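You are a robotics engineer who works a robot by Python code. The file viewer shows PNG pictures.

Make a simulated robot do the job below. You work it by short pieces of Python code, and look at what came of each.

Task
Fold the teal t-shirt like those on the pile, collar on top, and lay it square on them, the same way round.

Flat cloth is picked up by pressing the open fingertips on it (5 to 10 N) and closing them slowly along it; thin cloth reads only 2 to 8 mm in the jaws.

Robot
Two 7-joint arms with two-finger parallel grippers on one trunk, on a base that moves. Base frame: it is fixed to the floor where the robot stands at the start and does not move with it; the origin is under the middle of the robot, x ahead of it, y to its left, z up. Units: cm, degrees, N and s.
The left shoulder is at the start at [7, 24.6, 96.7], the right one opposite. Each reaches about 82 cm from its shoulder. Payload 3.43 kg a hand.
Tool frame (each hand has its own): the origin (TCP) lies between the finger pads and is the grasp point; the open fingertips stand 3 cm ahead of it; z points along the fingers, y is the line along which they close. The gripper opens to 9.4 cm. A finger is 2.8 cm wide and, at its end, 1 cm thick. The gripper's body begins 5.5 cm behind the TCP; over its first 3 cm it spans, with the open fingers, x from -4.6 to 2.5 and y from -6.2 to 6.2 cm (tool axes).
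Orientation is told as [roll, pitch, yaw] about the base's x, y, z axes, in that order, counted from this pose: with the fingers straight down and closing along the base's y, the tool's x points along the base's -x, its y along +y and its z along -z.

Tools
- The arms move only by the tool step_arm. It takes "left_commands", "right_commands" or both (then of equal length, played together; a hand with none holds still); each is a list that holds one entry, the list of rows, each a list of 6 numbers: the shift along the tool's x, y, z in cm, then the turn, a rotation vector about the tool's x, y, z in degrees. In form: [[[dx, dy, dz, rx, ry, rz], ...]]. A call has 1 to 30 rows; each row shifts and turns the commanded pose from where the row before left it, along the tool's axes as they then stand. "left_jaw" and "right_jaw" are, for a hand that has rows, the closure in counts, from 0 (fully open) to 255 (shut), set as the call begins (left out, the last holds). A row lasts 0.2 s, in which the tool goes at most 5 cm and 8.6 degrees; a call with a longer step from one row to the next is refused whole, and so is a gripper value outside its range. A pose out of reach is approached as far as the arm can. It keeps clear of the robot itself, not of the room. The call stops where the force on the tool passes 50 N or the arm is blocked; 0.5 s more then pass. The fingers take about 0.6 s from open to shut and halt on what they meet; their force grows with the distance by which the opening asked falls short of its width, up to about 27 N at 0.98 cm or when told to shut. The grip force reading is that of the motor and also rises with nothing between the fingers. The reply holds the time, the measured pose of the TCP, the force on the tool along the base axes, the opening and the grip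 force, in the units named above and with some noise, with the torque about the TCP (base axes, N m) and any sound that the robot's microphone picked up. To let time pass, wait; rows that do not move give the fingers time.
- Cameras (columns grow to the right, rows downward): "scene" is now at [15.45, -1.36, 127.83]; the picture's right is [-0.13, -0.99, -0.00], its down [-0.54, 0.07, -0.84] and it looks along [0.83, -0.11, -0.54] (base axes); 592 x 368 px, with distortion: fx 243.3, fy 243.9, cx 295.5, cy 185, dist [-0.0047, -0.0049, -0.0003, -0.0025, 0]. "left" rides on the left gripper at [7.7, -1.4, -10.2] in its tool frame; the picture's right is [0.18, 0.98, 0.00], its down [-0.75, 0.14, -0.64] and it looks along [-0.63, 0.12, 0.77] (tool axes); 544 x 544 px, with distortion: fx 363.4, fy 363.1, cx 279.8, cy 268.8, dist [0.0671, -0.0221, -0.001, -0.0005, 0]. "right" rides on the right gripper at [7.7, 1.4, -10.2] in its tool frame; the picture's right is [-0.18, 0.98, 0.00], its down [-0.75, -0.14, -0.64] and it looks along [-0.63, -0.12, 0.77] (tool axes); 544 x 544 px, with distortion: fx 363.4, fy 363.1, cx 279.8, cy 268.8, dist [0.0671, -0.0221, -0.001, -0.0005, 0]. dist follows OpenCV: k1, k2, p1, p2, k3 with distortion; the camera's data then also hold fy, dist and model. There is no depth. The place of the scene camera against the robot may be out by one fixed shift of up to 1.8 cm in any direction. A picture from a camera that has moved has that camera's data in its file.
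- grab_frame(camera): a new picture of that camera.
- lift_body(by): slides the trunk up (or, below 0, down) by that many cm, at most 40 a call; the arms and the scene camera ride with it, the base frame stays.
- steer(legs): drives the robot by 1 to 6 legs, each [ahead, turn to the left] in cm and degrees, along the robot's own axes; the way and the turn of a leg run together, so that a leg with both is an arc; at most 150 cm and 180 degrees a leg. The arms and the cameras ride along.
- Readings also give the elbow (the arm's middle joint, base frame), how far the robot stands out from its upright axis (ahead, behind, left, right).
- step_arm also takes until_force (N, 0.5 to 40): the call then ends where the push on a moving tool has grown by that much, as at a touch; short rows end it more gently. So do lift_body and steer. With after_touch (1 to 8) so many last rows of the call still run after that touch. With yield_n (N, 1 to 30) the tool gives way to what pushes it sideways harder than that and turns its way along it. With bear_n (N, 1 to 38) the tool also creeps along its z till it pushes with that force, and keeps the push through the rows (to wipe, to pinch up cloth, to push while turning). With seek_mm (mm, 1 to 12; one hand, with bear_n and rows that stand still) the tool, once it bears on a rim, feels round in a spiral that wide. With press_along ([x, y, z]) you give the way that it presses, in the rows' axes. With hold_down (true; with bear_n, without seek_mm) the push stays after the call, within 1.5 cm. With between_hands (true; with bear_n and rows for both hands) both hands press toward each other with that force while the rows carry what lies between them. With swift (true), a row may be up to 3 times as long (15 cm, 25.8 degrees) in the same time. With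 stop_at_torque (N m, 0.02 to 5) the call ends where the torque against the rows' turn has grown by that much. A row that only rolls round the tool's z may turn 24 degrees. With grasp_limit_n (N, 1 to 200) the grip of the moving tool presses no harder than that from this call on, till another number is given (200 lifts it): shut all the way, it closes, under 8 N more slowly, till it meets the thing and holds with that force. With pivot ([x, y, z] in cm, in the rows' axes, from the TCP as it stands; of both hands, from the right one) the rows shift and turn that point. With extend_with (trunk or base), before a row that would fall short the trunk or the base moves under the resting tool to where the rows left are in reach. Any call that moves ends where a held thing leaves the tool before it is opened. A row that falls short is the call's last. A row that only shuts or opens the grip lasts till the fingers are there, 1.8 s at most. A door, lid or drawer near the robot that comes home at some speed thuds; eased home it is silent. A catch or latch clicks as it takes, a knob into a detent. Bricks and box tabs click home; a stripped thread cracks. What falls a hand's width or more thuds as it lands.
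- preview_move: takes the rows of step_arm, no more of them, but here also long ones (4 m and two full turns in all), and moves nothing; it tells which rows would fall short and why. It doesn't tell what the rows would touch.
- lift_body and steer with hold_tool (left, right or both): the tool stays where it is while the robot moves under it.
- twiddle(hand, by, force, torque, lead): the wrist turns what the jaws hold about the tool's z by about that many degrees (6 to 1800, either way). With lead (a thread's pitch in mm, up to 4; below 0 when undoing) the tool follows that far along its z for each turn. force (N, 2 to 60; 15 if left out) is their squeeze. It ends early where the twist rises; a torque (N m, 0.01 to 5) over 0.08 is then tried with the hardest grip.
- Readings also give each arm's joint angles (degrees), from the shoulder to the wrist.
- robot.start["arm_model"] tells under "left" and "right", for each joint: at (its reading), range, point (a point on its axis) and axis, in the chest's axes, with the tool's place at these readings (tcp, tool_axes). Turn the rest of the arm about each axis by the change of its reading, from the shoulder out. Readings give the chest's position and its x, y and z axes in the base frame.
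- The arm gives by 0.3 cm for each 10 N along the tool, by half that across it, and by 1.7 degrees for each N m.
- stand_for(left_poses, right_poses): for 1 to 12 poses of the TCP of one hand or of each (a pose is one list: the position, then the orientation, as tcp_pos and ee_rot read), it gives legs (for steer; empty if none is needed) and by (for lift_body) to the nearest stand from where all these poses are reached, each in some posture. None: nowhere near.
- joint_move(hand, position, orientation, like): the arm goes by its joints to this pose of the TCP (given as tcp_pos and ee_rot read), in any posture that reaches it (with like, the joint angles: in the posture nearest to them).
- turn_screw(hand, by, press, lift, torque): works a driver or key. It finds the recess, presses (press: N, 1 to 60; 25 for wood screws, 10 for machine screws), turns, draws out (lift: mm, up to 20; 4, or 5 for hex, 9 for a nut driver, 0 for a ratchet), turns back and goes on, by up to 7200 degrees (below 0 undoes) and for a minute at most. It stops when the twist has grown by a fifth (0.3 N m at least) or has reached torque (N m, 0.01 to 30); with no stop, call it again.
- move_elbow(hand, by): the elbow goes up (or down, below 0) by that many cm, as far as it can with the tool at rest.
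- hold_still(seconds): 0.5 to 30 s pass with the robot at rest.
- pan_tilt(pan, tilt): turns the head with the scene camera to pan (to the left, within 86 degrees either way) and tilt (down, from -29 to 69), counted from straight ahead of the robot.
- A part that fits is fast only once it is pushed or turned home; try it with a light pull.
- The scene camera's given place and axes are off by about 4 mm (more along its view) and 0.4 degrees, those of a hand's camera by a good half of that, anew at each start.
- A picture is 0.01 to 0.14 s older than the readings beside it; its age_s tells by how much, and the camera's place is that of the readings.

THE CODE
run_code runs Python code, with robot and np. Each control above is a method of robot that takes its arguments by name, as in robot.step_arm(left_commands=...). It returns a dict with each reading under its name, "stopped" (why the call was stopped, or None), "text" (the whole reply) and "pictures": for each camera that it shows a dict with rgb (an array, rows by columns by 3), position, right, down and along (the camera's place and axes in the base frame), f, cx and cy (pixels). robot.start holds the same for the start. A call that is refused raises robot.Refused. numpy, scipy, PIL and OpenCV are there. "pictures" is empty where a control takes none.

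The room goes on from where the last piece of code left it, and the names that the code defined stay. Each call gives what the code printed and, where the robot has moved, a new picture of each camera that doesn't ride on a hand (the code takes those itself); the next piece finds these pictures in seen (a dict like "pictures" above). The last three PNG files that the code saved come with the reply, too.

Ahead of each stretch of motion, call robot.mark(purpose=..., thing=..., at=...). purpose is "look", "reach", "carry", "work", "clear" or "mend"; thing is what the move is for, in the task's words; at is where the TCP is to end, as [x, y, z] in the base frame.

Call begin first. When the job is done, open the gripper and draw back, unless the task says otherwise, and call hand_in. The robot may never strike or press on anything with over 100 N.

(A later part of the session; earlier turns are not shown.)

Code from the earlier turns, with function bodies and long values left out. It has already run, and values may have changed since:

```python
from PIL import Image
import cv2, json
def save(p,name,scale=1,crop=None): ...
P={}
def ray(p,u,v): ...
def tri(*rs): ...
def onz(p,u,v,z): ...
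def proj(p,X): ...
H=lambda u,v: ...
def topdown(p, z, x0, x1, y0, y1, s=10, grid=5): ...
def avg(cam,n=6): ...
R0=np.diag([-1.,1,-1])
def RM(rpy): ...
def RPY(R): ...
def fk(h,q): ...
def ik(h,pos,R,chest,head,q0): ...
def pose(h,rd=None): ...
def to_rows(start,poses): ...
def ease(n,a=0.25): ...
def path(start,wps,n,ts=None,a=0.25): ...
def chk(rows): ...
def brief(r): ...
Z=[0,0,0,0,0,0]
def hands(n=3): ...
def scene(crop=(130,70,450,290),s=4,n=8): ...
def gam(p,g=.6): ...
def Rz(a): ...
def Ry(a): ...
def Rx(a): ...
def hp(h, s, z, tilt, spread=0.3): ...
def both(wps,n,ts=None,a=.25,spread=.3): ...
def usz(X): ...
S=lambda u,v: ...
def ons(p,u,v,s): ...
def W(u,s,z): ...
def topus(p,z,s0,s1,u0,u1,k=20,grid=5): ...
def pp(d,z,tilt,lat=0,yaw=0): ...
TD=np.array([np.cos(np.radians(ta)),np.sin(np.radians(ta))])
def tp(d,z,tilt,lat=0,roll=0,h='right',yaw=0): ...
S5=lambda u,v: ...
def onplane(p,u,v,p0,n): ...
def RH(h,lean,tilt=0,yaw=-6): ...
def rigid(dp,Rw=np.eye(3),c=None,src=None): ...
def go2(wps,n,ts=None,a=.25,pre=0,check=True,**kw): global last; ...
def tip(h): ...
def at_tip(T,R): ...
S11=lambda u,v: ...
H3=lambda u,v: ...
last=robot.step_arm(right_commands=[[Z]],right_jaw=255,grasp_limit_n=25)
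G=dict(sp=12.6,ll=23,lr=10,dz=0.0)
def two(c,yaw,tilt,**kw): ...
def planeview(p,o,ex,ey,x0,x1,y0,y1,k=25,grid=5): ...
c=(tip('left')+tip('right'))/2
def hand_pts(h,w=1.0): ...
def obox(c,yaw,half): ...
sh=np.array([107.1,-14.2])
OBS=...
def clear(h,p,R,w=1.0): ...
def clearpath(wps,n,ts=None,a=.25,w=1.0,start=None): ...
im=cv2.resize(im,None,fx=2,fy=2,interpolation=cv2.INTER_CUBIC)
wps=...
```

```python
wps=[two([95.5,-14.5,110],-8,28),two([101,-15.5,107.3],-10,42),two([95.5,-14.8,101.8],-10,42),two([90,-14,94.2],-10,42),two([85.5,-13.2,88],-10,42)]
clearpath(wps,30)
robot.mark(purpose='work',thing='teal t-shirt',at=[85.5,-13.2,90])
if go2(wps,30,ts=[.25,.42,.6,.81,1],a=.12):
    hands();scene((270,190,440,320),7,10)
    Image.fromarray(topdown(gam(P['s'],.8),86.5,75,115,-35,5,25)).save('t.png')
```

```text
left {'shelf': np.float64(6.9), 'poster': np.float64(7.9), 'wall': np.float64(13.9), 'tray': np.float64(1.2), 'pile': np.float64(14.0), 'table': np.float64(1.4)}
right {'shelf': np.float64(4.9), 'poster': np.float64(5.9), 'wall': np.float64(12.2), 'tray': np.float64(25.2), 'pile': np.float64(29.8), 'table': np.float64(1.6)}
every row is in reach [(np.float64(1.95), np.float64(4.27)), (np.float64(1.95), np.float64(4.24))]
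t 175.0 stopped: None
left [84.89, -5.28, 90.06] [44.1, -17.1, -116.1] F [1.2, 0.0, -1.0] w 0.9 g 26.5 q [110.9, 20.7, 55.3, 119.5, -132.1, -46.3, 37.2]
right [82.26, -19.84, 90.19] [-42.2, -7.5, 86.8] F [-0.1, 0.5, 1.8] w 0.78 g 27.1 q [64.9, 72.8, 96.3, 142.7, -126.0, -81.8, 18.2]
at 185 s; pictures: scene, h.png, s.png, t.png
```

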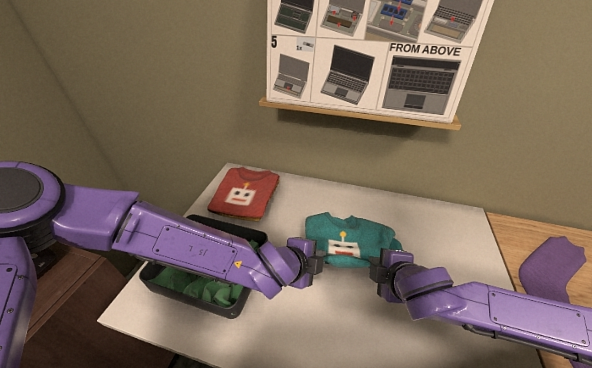

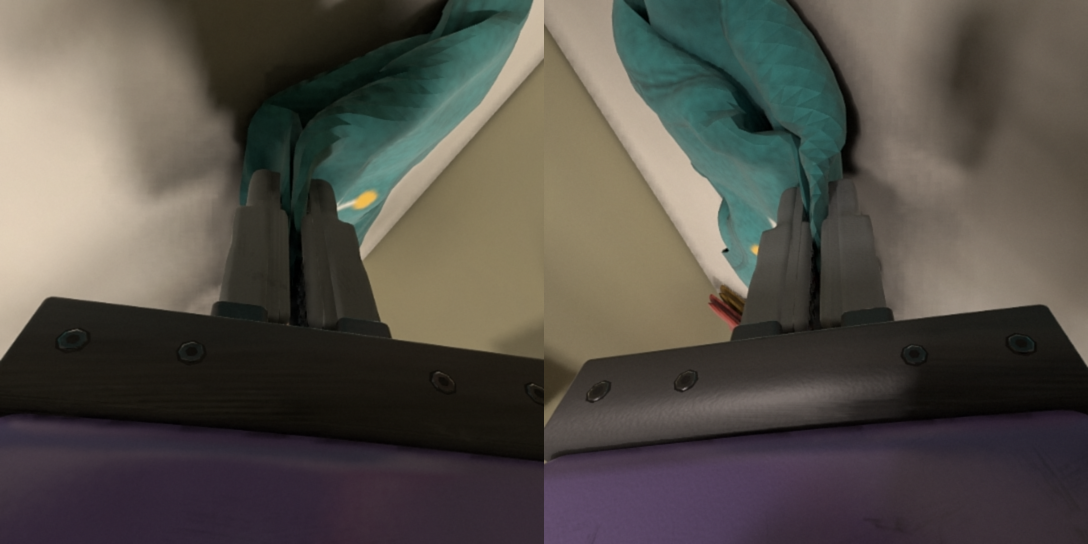

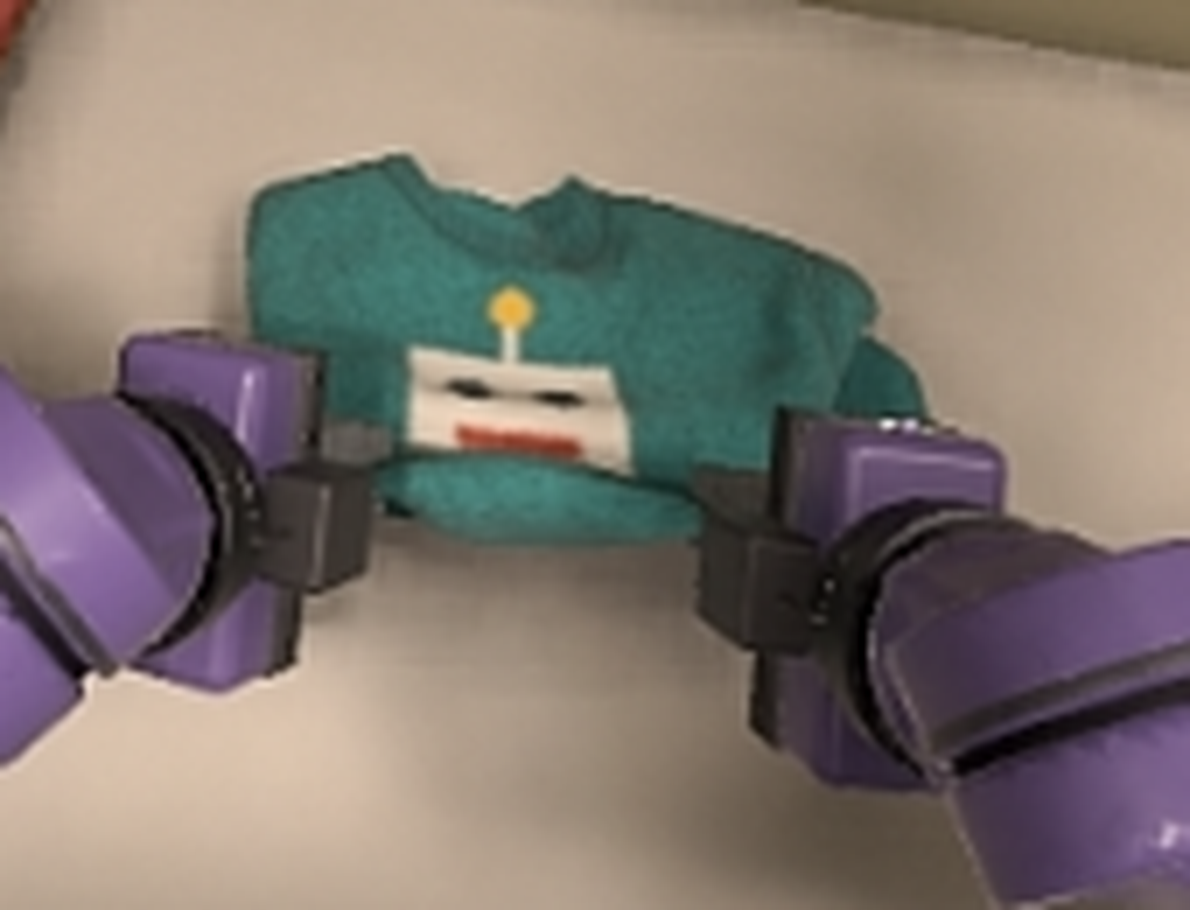

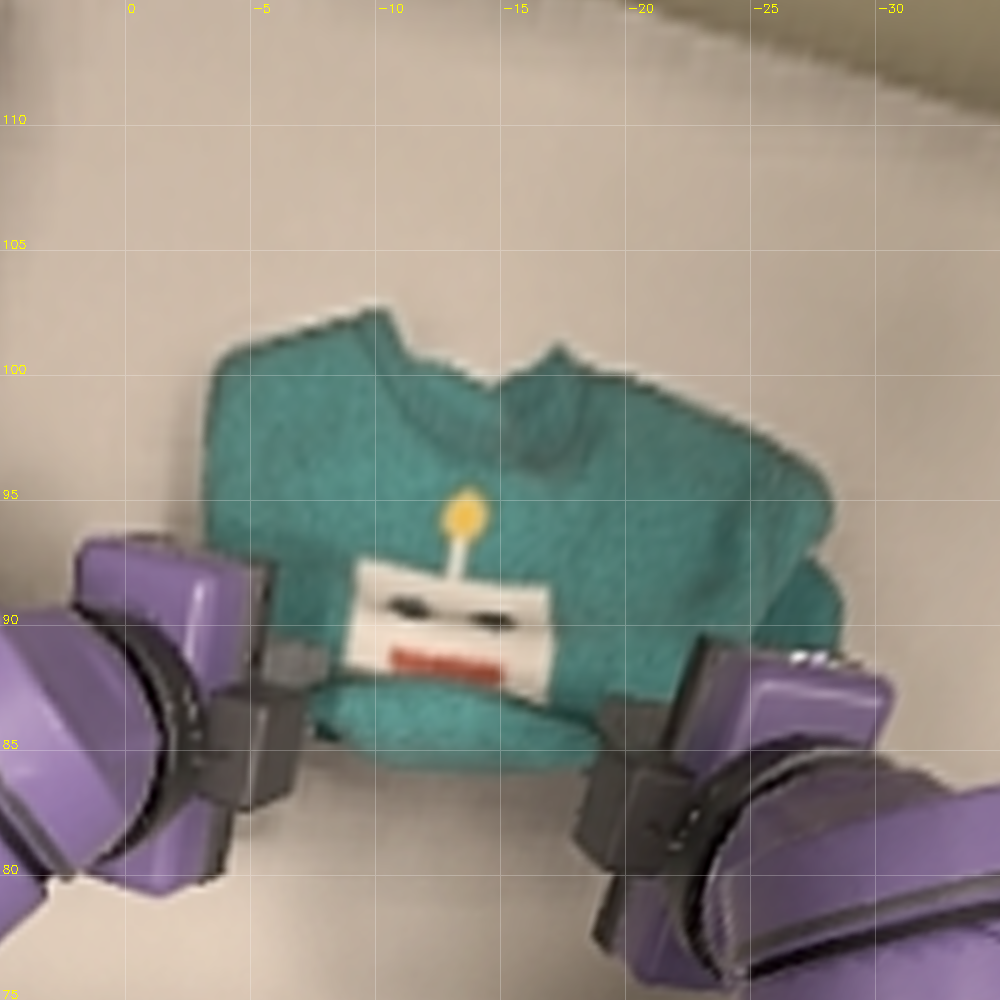

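```python
Rs=Rz(-14)@Ry(-18)@R0
w1=two([84.5,-13.2,91.5],-10,36)
w2={'left':at_tip([80,2,103],RH('left',18,20,-10)),'right':at_tip([88,-21,100],Rz(38)@Rx(-10)@Ry(-14)@R0)}
w3={'left':at_tip([77,8,108],RH('left',15,12,-10)),'right':at_tip([97.5,-20.8,94],Rs)}
clearpath([w1,w2,w3],20,ts=[.2,.62,1],w=7)
go2([w1,w2,w3],20,ts=[.2,.62,1],a=.15,pre=3,check=False)
```

```text
left {'shelf': np.float64(25.4), 'poster': np.float64(26.9), 'wall': np.float64(27.3), 'tray': np.float64(1.3), 'pile': np.float64(14.8), 'table': np.float64(-0.5)}
right {'shelf': np.float64(7.5), 'poster': np.float64(8.5), 'wall': np.float64(14.7), 'tray': np.float64(22.1), 'pile': np.float64(24.8), 'table': np.float64(-0.3)}
every row is in reach [(np.float64(2.58), np.float64(2.35)), (np.float64(2.08), np.float64(8.16))]
at 185 s; pictures: scene
```

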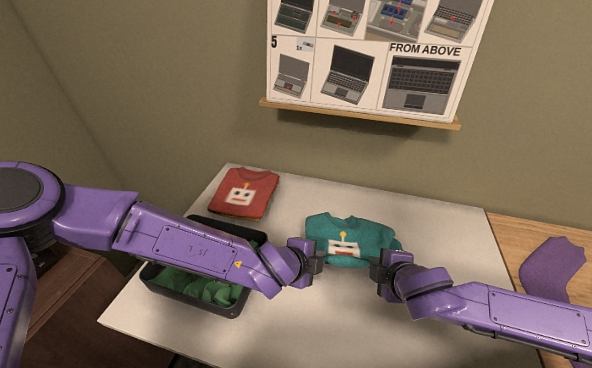

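```python
clearpath([w1,w2,w3],20,ts=[.2,.62,1],w=3)
robot.mark(purpose='mend',thing='teal t-shirt',at=[97,-20.8,88.5])
if go2([w1,w2,w3],20,ts=[.2,.62,1],a=.15,pre=3,left_jaw=175,right_jaw=175):
    hands(6);scene((270,190,440,320),7,10)
    Image.fromarray(topdown(gam(P['r'],.8),86.2,85,108,-32,-8,40)).save('t.png')
```

```text
left {'shelf': np.float64(25.4), 'poster': np.float64(26.9), 'wall': np.float64(28.8), 'tray': np.float64(1.3), 'pile': np.float64(14.8), 'table': np.float64(0.8)}
right {'shelf': np.float64(7.5), 'poster': np.float64(8.5), 'wall': np.float64(14.8), 'tray': np.float64(22.1), 'pile': np.float64(26.0), 'table': np.float64(1.1)}
every row is in reach [(np.float64(2.58), np.float64(2.35)), (np.float64(2.08), np.float64(8.16))]
t 190.4 stopped: None
left [76.54, 8.85, 110.84] [12.4, -14.4, -103.1] F [0.3, -0.1, -0.9] w 2.9 g 0.0 q [149.1, 47.1, 60.8, 126.2, -29.9, -76.9, -11.4]
right [96.58, -20.54, 96.88] [0.0, -18.1, -14.1] F [0.4, 0.2, 0.6] w 2.98 g 0.1 q [87.2, 44.7, 97.2, 96.4, -74.1, -106.0, 97.5]
at 190 s; pictures: scene, h.png, s.png, t.png
```

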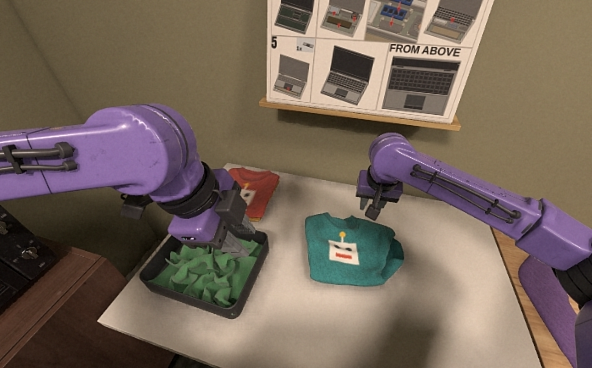

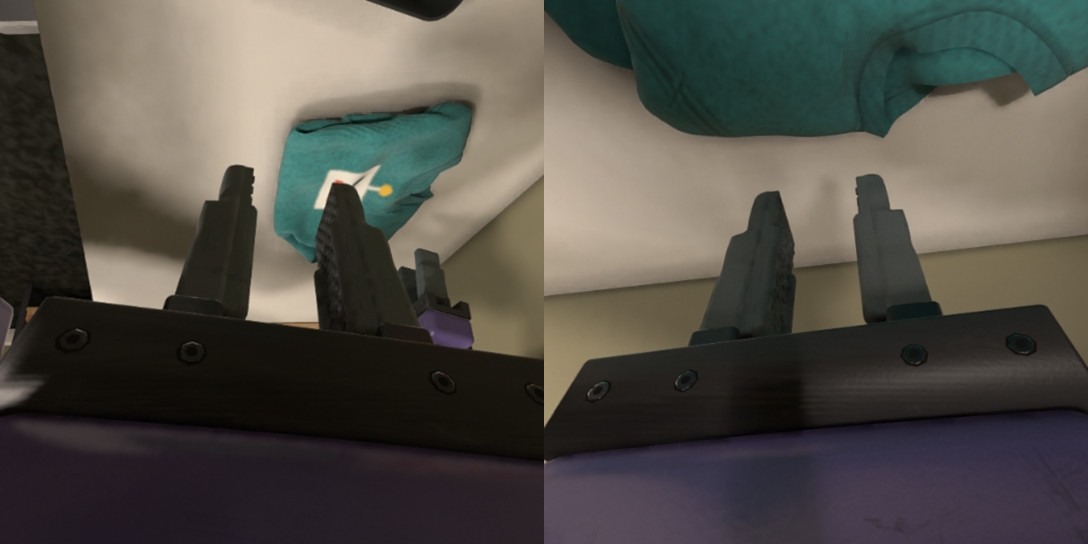

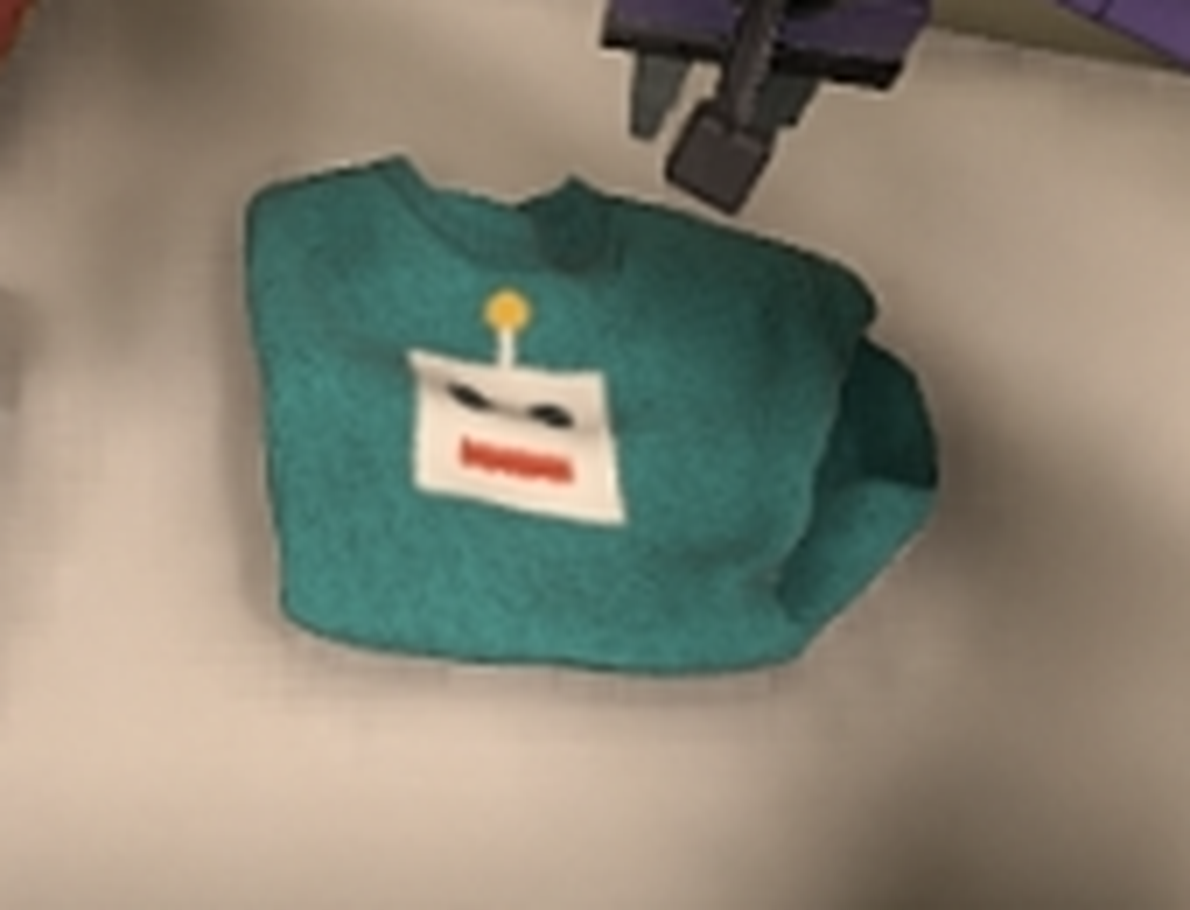

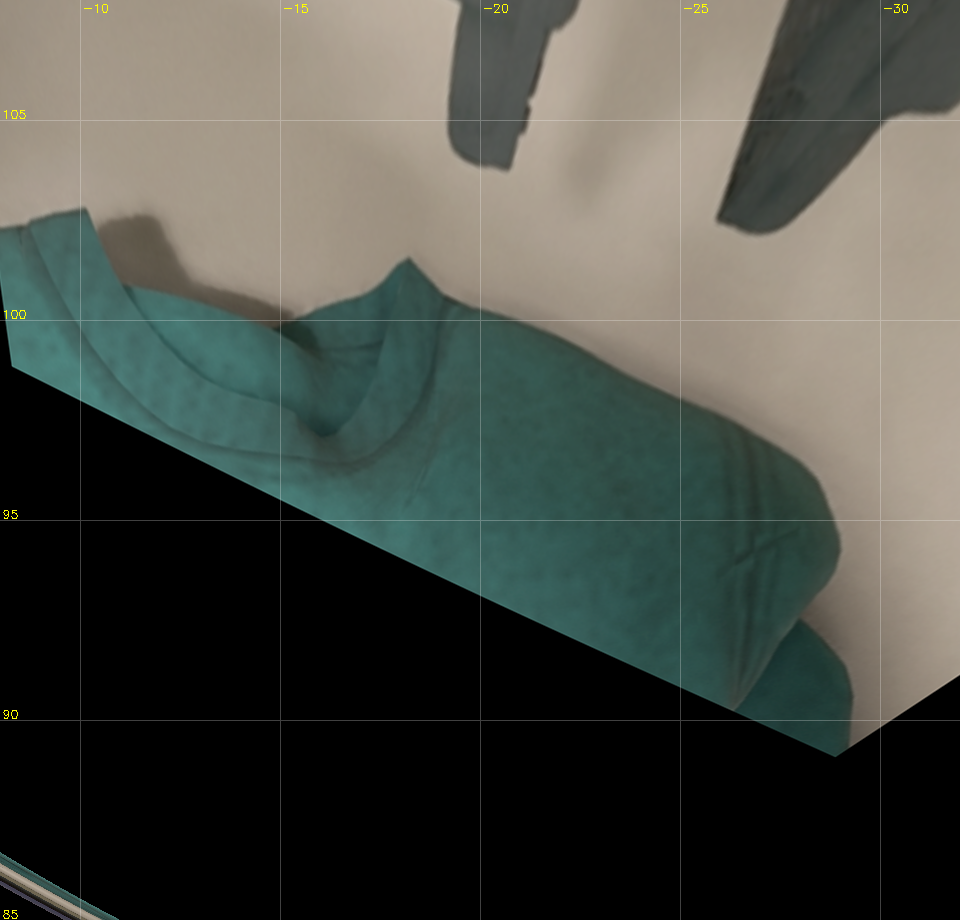

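```python
S7=lambda u,v:(270+(u+.5)/7-.5,190+(v+.5)/7-.5)
for n_,a,b in [('neck A',(573,178),(341,137)),('neck B',(405,155),(488,95)),('band A',(610,196),(318,132)),('seam',(812,255),(137,128)),('notch',(862,333),(88,68)),('neck mid',(515,207),(392,88))]:
    X,e=tri(ray(P['s'],*S7(*a)),ray(P['r'],*b));print(n_,X,np.round(e,2))
Image.fromarray(np.hstack([topdown(gam(P[k],.8),85.6,88,105,-31,-14,34,grid=1) for k in 'sr'])).save('t.png')
save(gam(P['l'],.7),'a.png',4.5,(260,85,490,275))
```

```text
neck A [103.63 -18.31  83.73] [0.01 0.01]
neck B [102.6  -10.34  86.47] [0.1 0.1]
band A [101.83 -19.45  84.61] [0.04 0.04]
seam [ 92.68 -24.02  92.18] [0.3 0.3]
notch [ 91.81 -26.57  88.2 ] [0.09 0.09]
neck mid [100.18 -14.83  85.86] [0.03 0.03]
at 190 s; pictures: t.png, a.png
```

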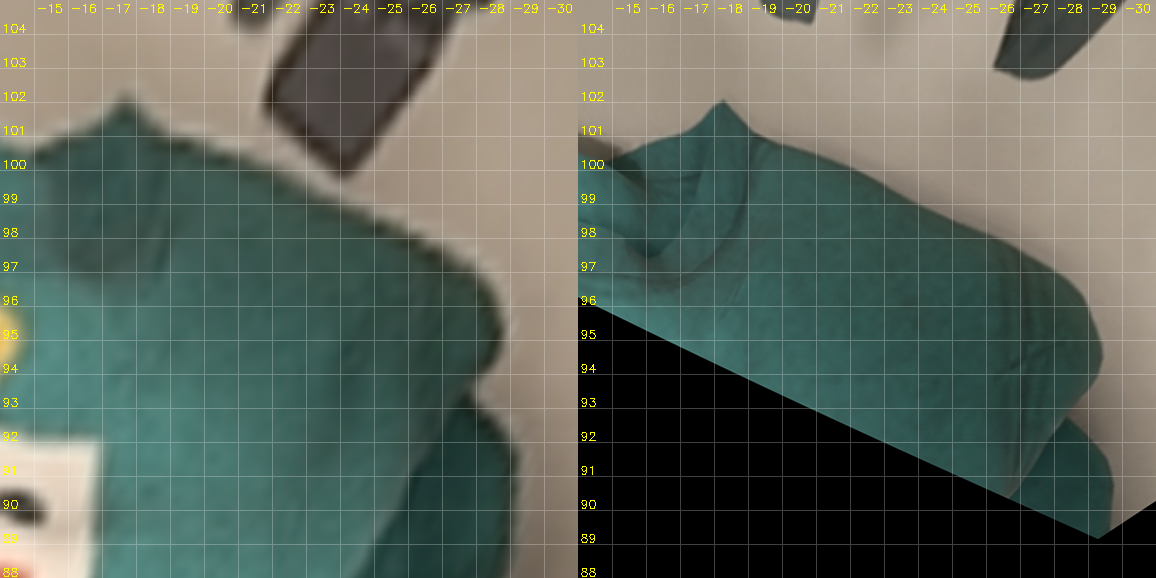

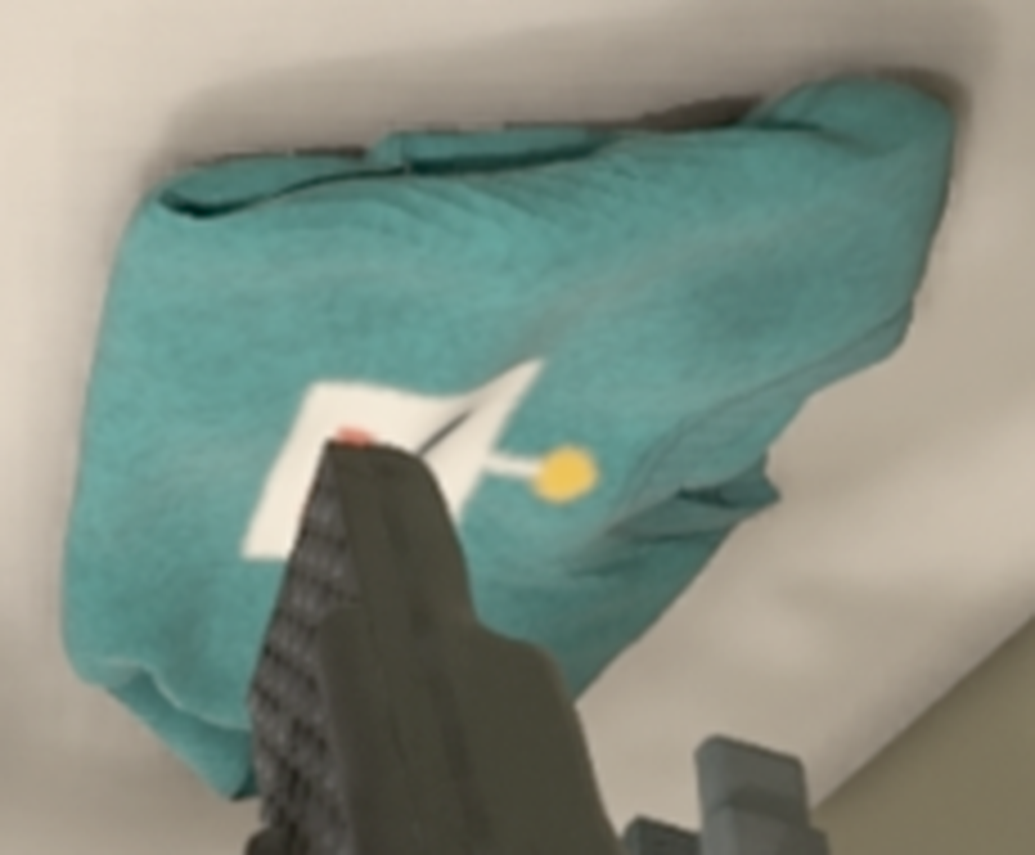

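```python
Rs=Rz(-4)@Ry(-5)@Rx(-1.5)@R0
w=[{'right':at_tip([97.2,-21.6,86.6],Rs)}]
clearpath(w,7,w=6.5)
robot.mark(purpose='mend',thing='teal t-shirt',at=[97,-21.6,88.4])
if go2(w,7,right_jaw=78):
    tq0=np.array(last['right_torque'])
    last=robot.step_arm(right_commands=[[Z]*10],bear_n=7)
    brief(last);print(tq0,last['right_torque'],tip('right'))
    hands()
```

```text
right {'shelf': np.float64(3.5), 'poster': np.float64(5.0), 'wall': np.float64(11.4), 'tray': np.float64(21.4), 'pile': np.float64(24.2), 'table': np.float64(1.2)}
every row is in reach [(np.float64(1.39), np.float64(3.1))]
t 192.3 stopped: None
left [76.52, 8.8, 110.84] [12.4, -14.4, -103.1] F [0.5, 0.3, -0.9] w 2.9 g 0.0 q [149.3, 47.0, 61.0, 126.1, -29.6, -77.1, -11.4]
right [96.91, -21.55, 89.58] [-1.5, -4.8, -4.0] F [0.5, -0.5, 0.0] w 6.48 g 0.0 q [81.0, 40.3, 96.4, 83.6, -67.8, -106.0, 79.4]
t 194.5 stopped: None
left [76.45, 8.82, 110.88] [12.5, -14.4, -103.1] F [0.4, 0.5, -0.6] w 2.9 g 0.1 q [149.3, 47.0, 61.0, 126.0, -29.6, -77.1, -11.4]
right [97.0, -21.51, 88.5] [-1.2, -4.9, -4.1] F [0.0, -1.5, 7.0] w 6.47 g 0.1 q [80.2, 40.1, 95.8, 82.9, -69.1, -103.9, 78.2]
[0.05 0.07 0.  ] [0.24, 0.08, 0.03] [ 97.25 -21.59  85.51]
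at 195 s; pictures: scene, h.png
```

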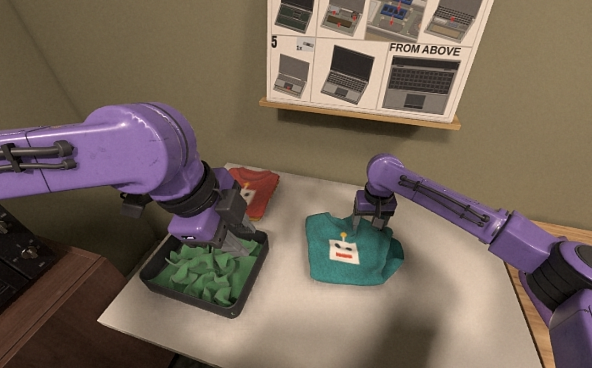

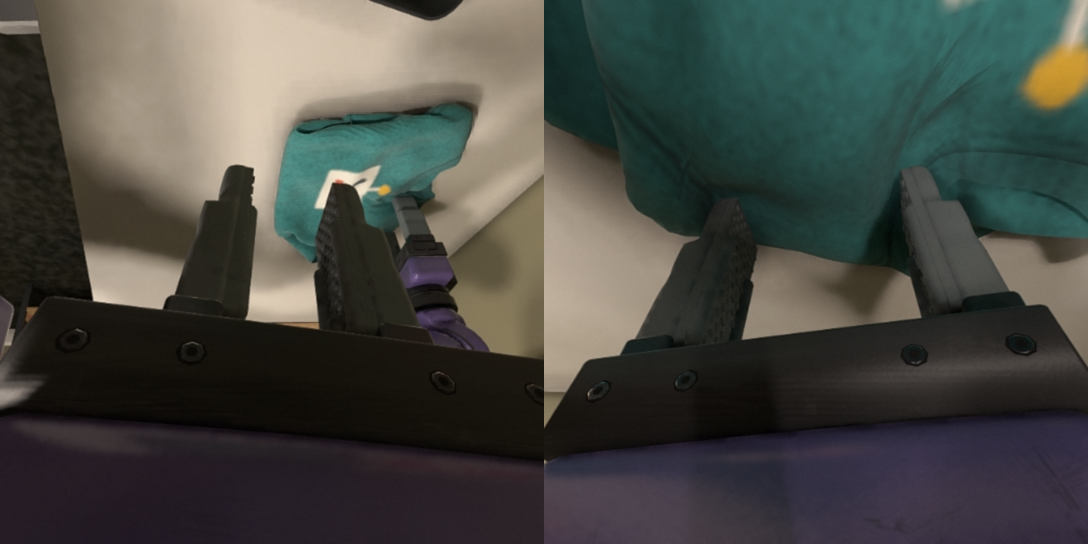

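```python
last=robot.step_arm(right_commands=[[[0,0,0,-1.2,0,0]]+[Z]*9],bear_n=7,right_jaw=255,grasp_limit_n=7.5)
brief(last)
hands();scene((270,190,440,320),7,8)
```

```text
t 197.1 stopped: None
left [76.44, 8.85, 110.89] [12.5, -14.4, -103.1] F [0.2, 0.2, -0.9] w 2.9 g 0.0 q [149.3, 47.0, 61.0, 126.0, -29.5, -77.2, -11.4]
right [97.03, -21.51, 88.45] [-0.3, -4.9, -4.2] F [0.3, -0.7, 7.4] w 3.28 g 1.8 q [80.1, 40.4, 95.8, 82.9, -68.9, -102.8, 77.5]
at 205 s; pictures: scene, h.png, s.png
```

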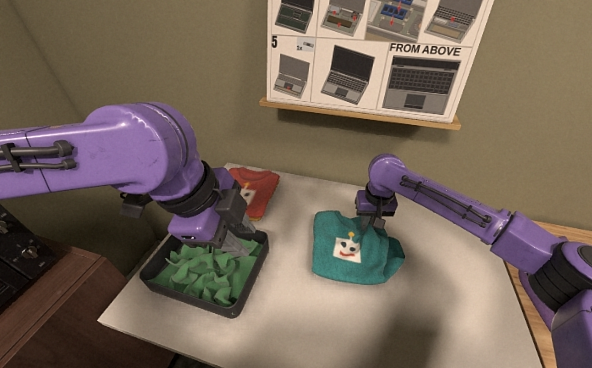

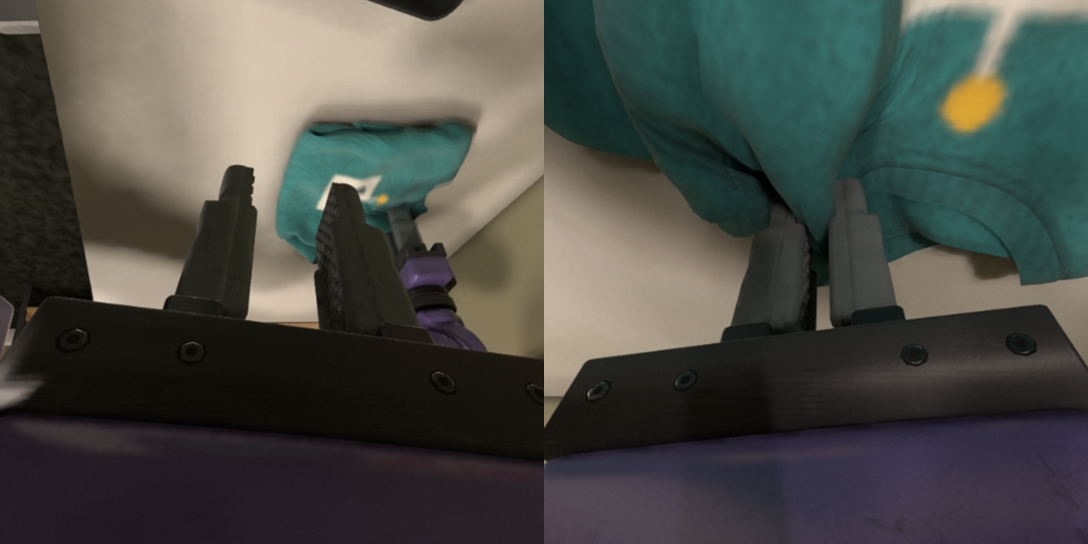

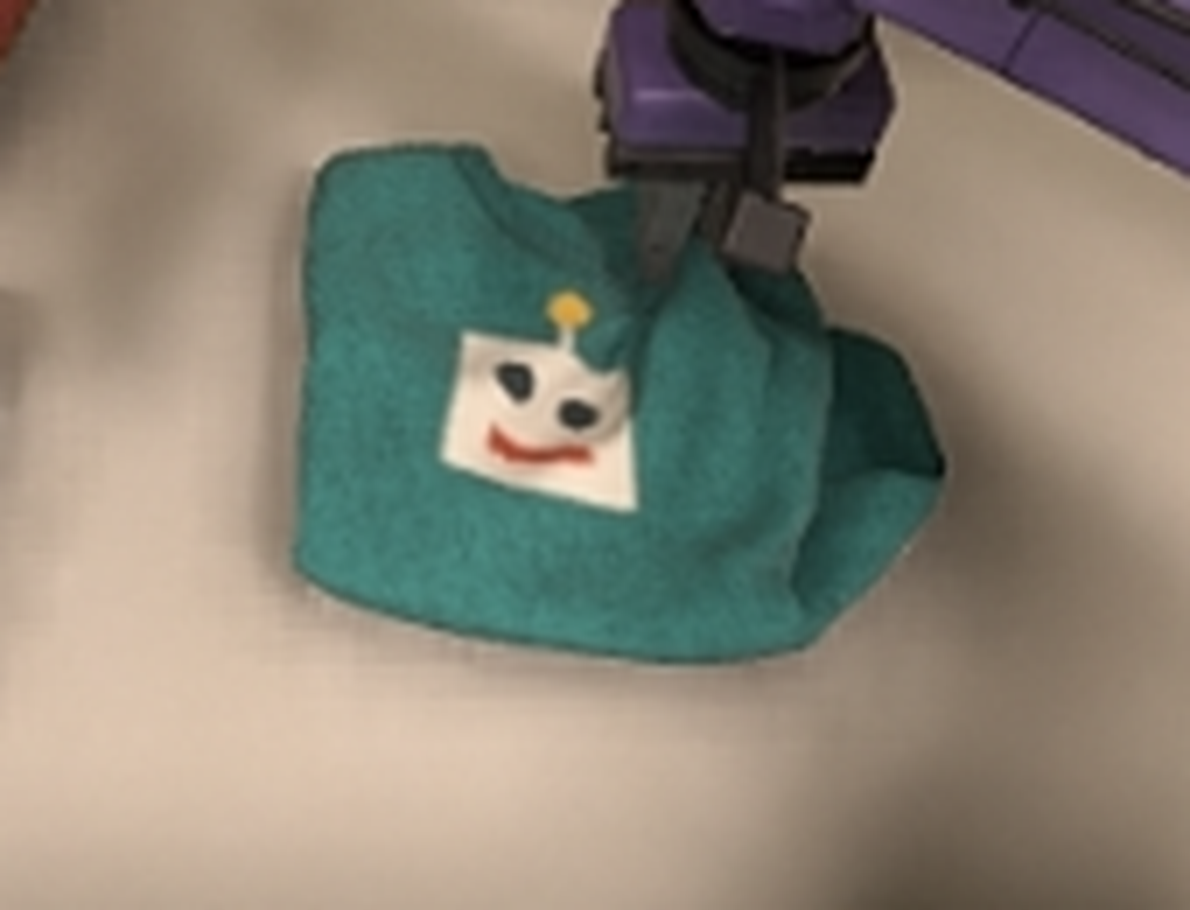

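```python
last=robot.step_arm(right_commands=[[Z]],right_jaw=255,grasp_limit_n=25)
print(last['right_width'],last['right_grip_force'])
w=[{'right':at_tip([95.5,-21.5,94],Rz(-6)@Ry(-6)@R0)},{'right':at_tip([89,-22,108],Rz(-22)@Ry(-6)@R0)}]
clearpath(w,14)
robot.mark(purpose='mend',thing='teal t-shirt',at=[89,-22,111])
if go2(w,14):
    hands();scene((250,100,470,320),5,8)
```

```text
0.83 26.4
right {'shelf': np.float64(3.2), 'poster': np.float64(4.6), 'wall': np.float64(11.3), 'tray': np.float64(21.4), 'pile': np.float64(24.1), 'table': np.float64(0.5)}
every row is in reach [(np.float64(2.32), np.float64(2.37))]
t 209.7 stopped: None
left [76.54, 8.82, 110.85] [12.4, -14.4, -103.1] F [0.6, 0.0, -1.0] w 2.9 g 0.0 q [149.2, 47.0, 60.9, 126.1, -29.6, -77.1, -11.4]
right [88.75, -22.06, 110.64] [0.0, -5.8, -21.9] F [0.9, -0.2, -1.4] w 0.8 g 25.4 q [111.7, 49.1, 90.7, 98.6, -32.5, -128.8, 117.3]
at 210 s; pictures: scene, h.png, s.png
```

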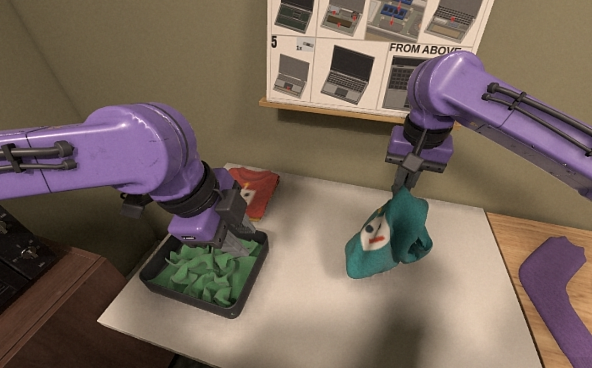

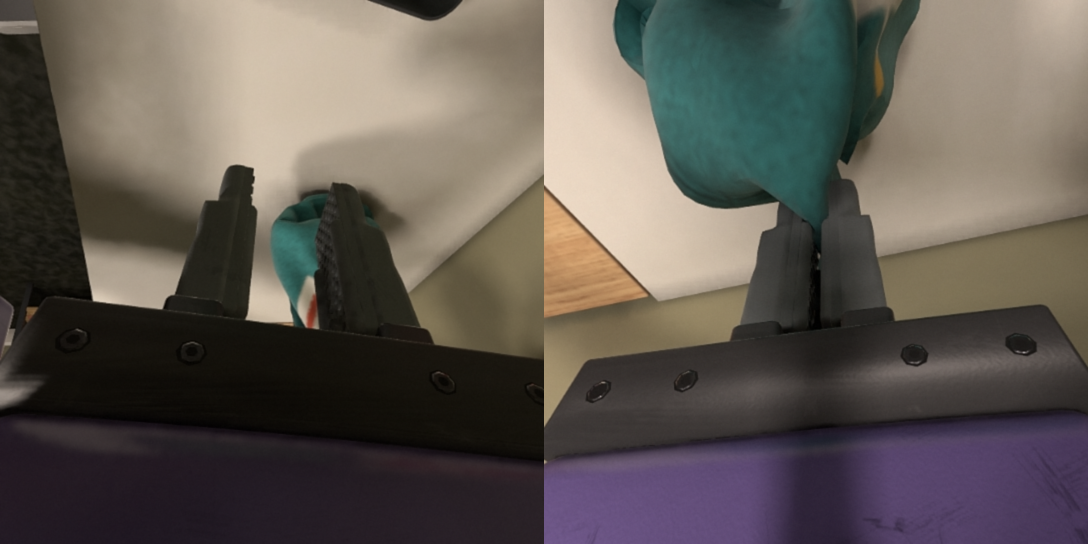

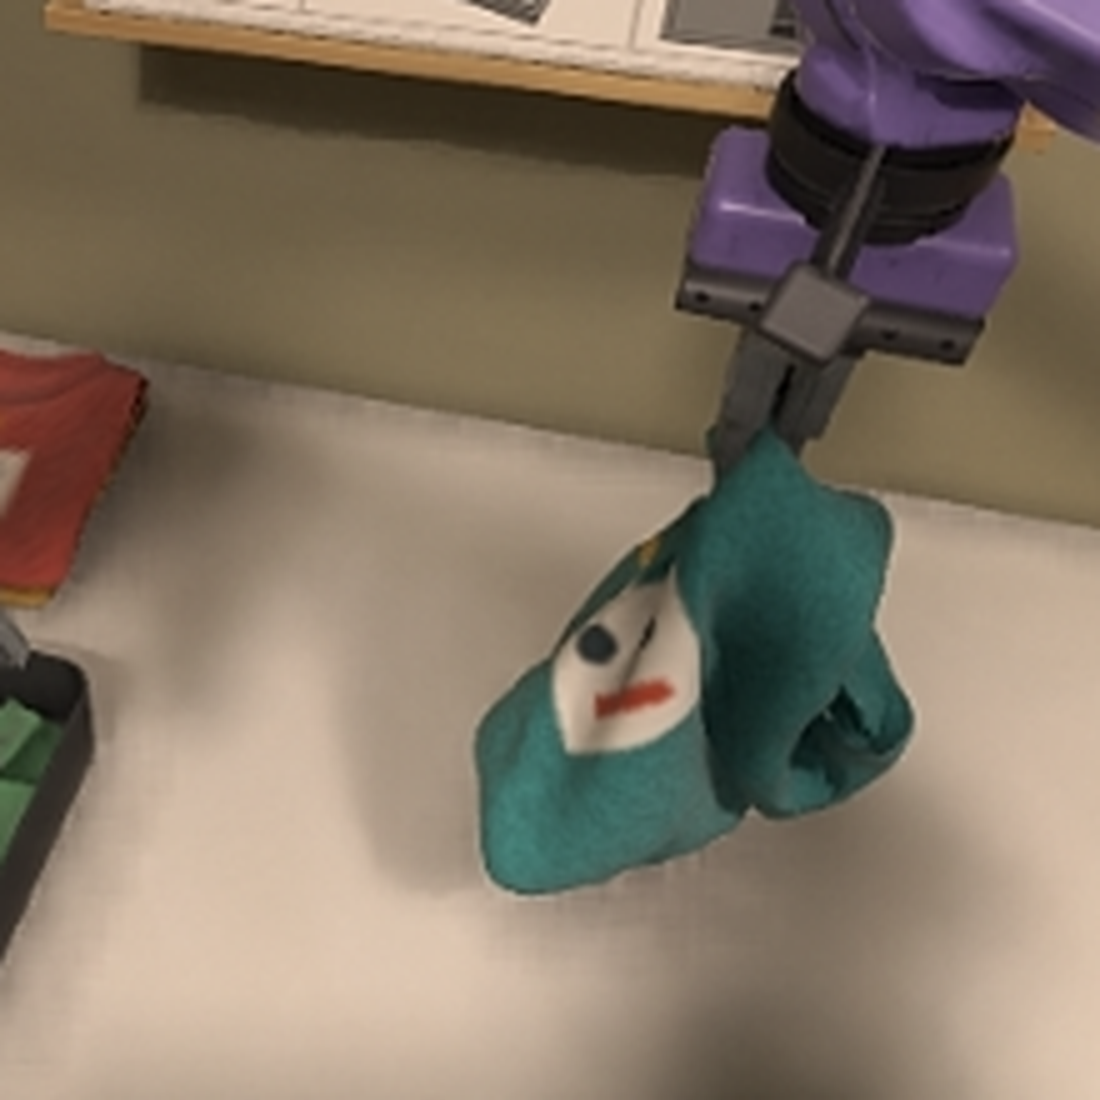

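```python
w=[{'right':at_tip([86,-17,122],Rz(-45)@Ry(-6)@R0)}]
clearpath(w,12)
robot.mark(purpose='mend',thing='teal t-shirt',at=[86,-17,125])
if go2(w,12):
    hands();scene((250,70,470,320),4.5,8)
```

```text
right {'shelf': np.float64(11.5), 'poster': np.float64(11.4), 'wall': np.float64(19.4), 'tray': np.float64(31.2), 'pile': np.float64(36.1), 'table': np.float64(22.6)}
every row is in reach [(np.float64(1.73), np.float64(2.57))]
t 213.3 stopped: None
left [76.53, 8.82, 110.85] [12.4, -14.4, -103.1] F [0.4, 0.1, -0.9] w 2.9 g 0.0 q [149.3, 47.0, 61.0, 126.0, -29.5, -77.2, -11.4]
right [85.66, -16.78, 125.0] [0.0, -6.1, -45.0] F [0.5, -0.3, -1.2] w 0.79 g 24.7 q [142.3, 31.9, 71.1, 82.2, -3.5, -135.9, 142.0]
at 214 s; pictures: scene, h.png, s.png
```

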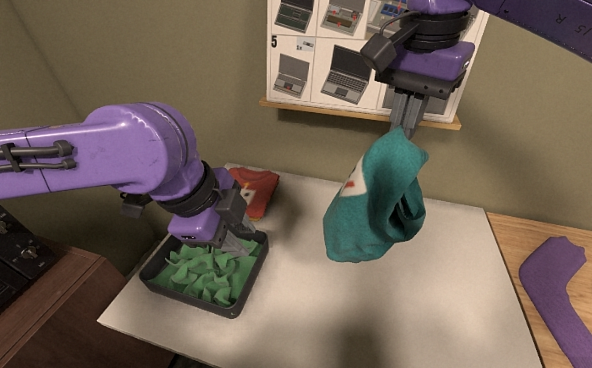

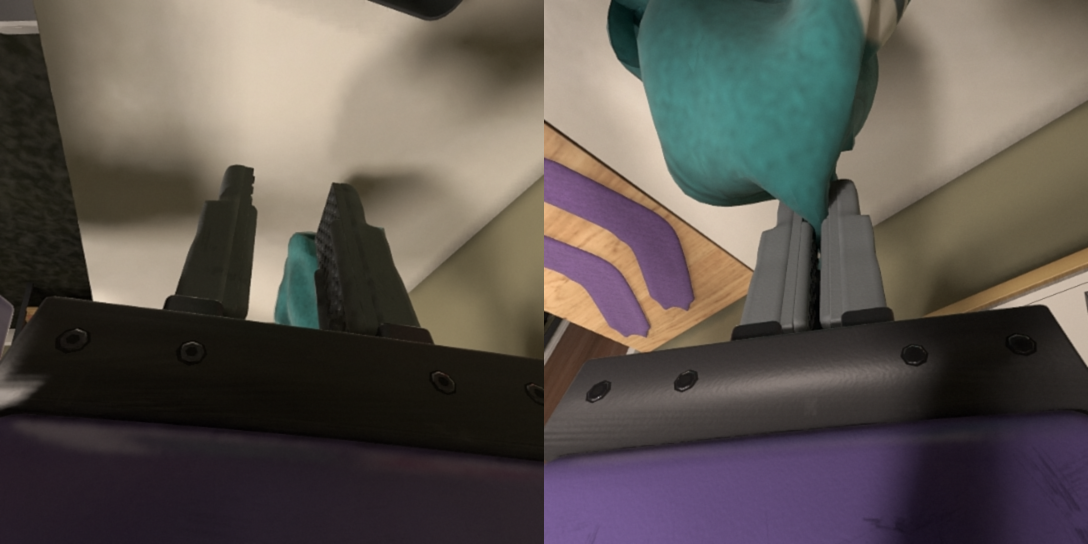

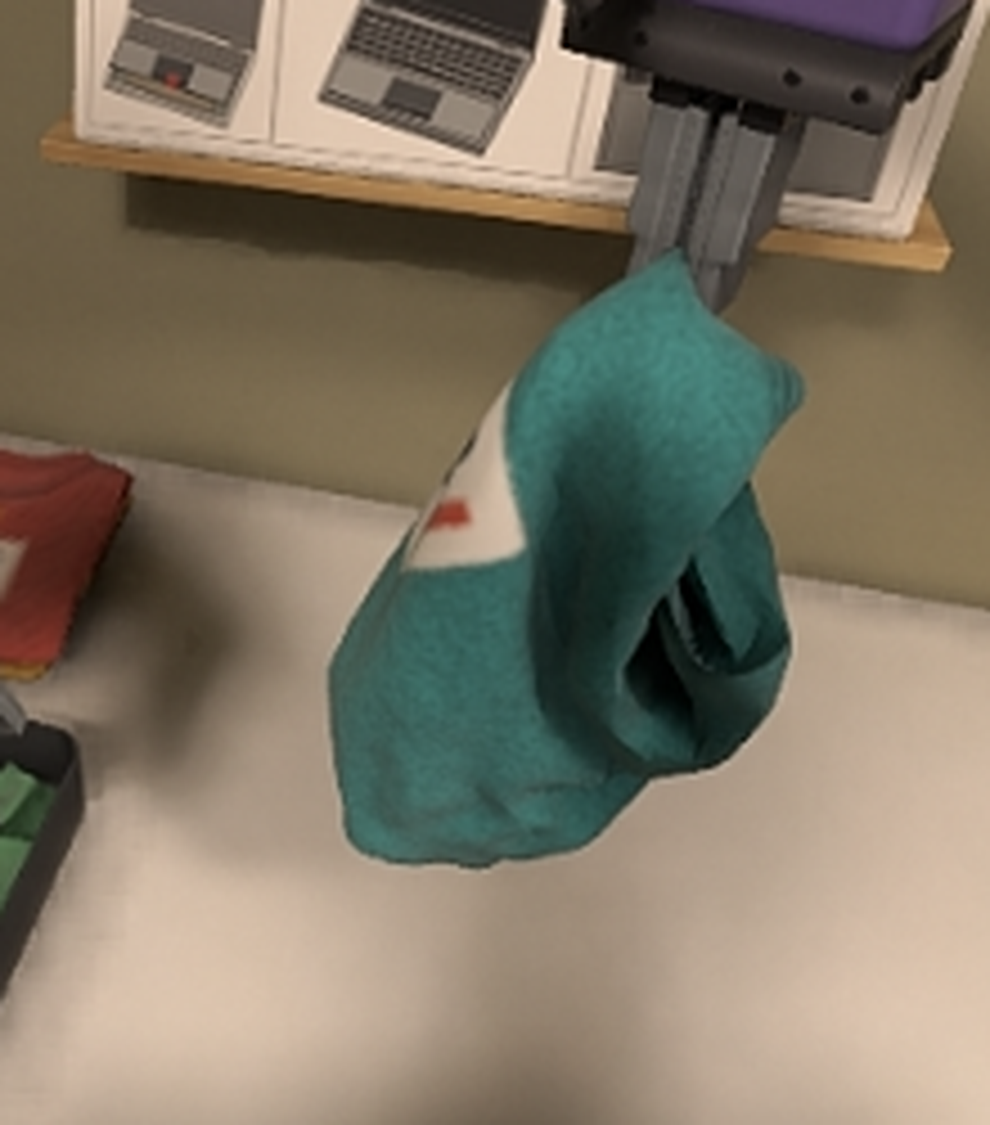

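```python
w=[{'right':at_tip([86,-15,122],Rz(20)@R0)},{'right':at_tip([86,-13,122],Rz(90)@R0)}]
robot.mark(purpose='mend',thing='teal t-shirt',at=[86,-13,125])
if go2(w,22,a=.2):
    hands();scene((250,70,470,320),4.5,8)
```

```text
every row is in reach [(np.float64(0.22), np.float64(7.67))]
t 218.7 stopped: None
left [76.54, 8.81, 110.85] [12.4, -14.4, -103.1] F [0.4, 0.3, -0.7] w 2.9 g 0.1 q [149.3, 47.0, 61.0, 126.0, -29.5, -77.2, -11.4]
right [86.09, -13.02, 124.96] [0.0, -0.4, 89.6] F [1.0, -0.6, 0.1] w 0.74 g 23.5 q [131.5, 28.0, 84.5, 76.1, 1.5, -145.3, 20.0]
at 219 s; pictures: scene, h.png, s.png
```

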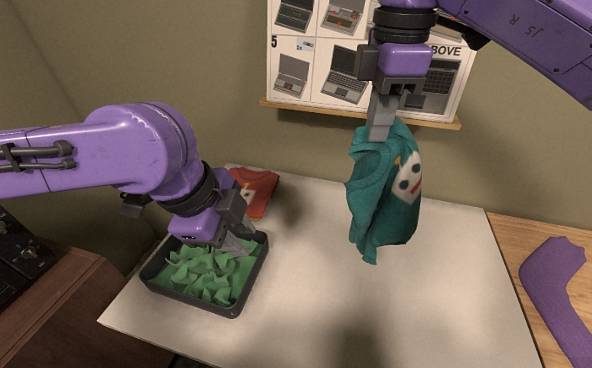

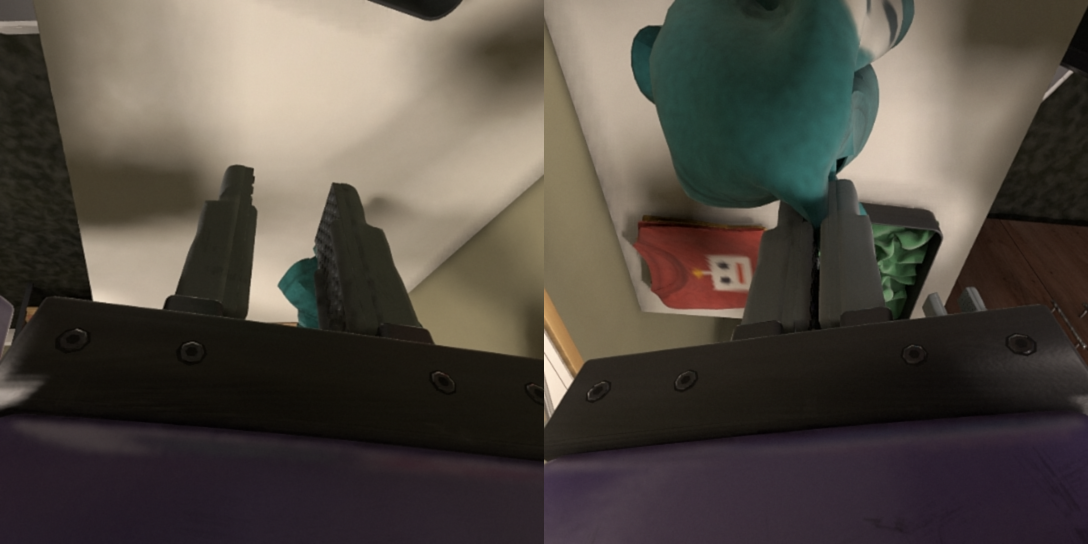

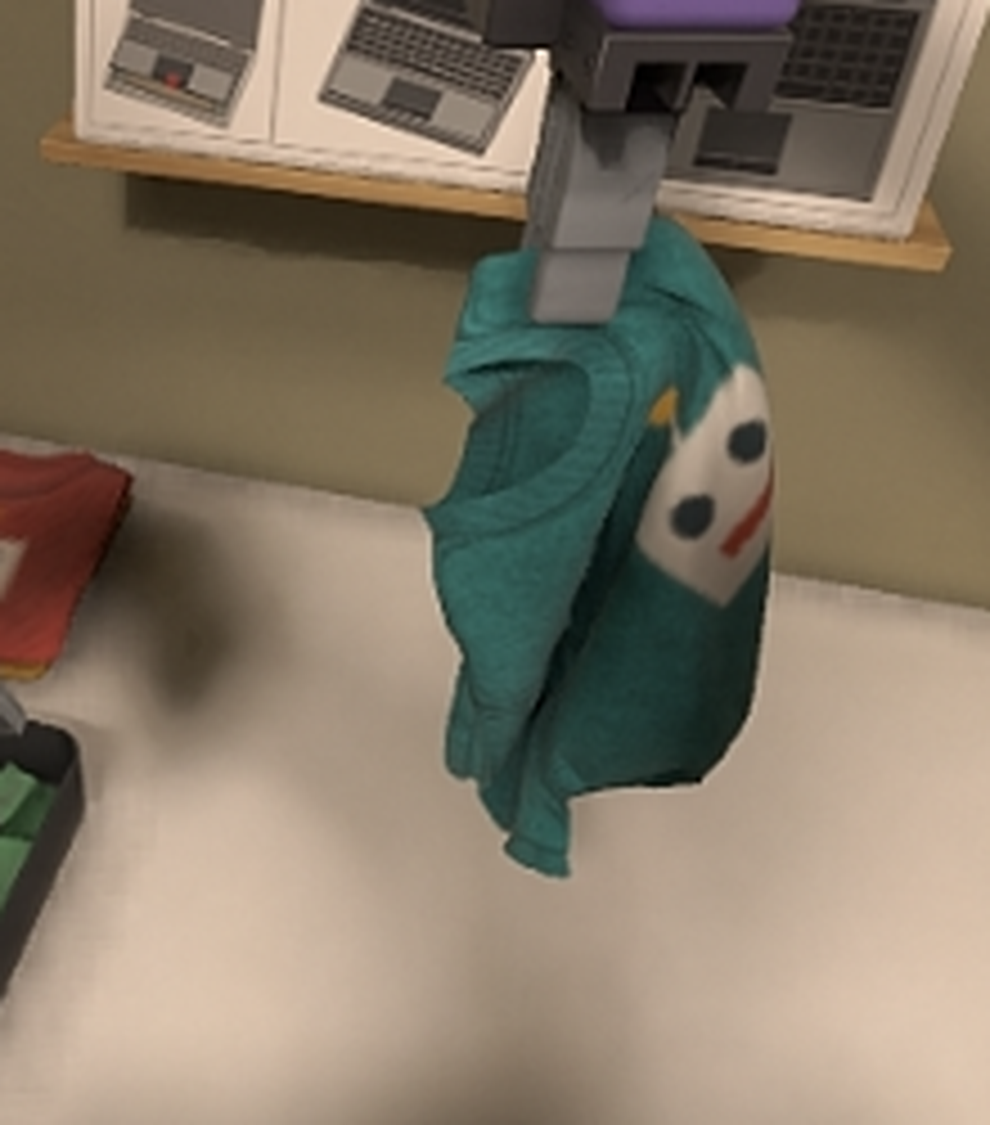

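```python
w=[{'right':at_tip([86,-14,129],Rz(90)@R0),'left':at_tip([83,3,112],RH('left',72,0,-3))}]
clearpath(w,12,w=6)
robot.mark(purpose='reach',thing='teal t-shirt',at=[83,-6,112])
if go2(w,12,left_jaw=110):
    hands(6);scene((280,40,470,270),5,10)
```

```text
right {'shelf': np.float64(17.0), 'poster': np.float64(14.2), 'wall': np.float64(22.2), 'tray': np.float64(35.6), 'pile': np.float64(40.0), 'table': np.float64(36.9)}
left {'shelf': np.float64(23.8), 'poster': np.float64(24.8), 'wall': np.float64(32.8), 'tray': np.float64(15.2), 'pile': np.float64(23.7), 'table': np.float64(21.2)}
every row is in reach [(np.float64(0.79), np.float64(0.06)), (np.float64(0.84), np.float64(6.45))]
t 221.9 stopped: None
left [83.16, 5.89, 112.88] [-0.2, -72.1, -93.0] F [0.9, 0.0, -1.3] w 5.3 g 0.1 q [113.1, 61.8, 74.8, 115.4, -1.9, -50.1, -56.2]
right [85.94, -14.0, 132.05] [0.0, 0.0, 90.3] F [0.5, -0.5, -0.8] w 0.74 g 23.6 q [148.1, 17.6, 62.3, 59.5, 21.6, -149.4, 8.3]
at 222 s; pictures: scene, h.png, s.png
```

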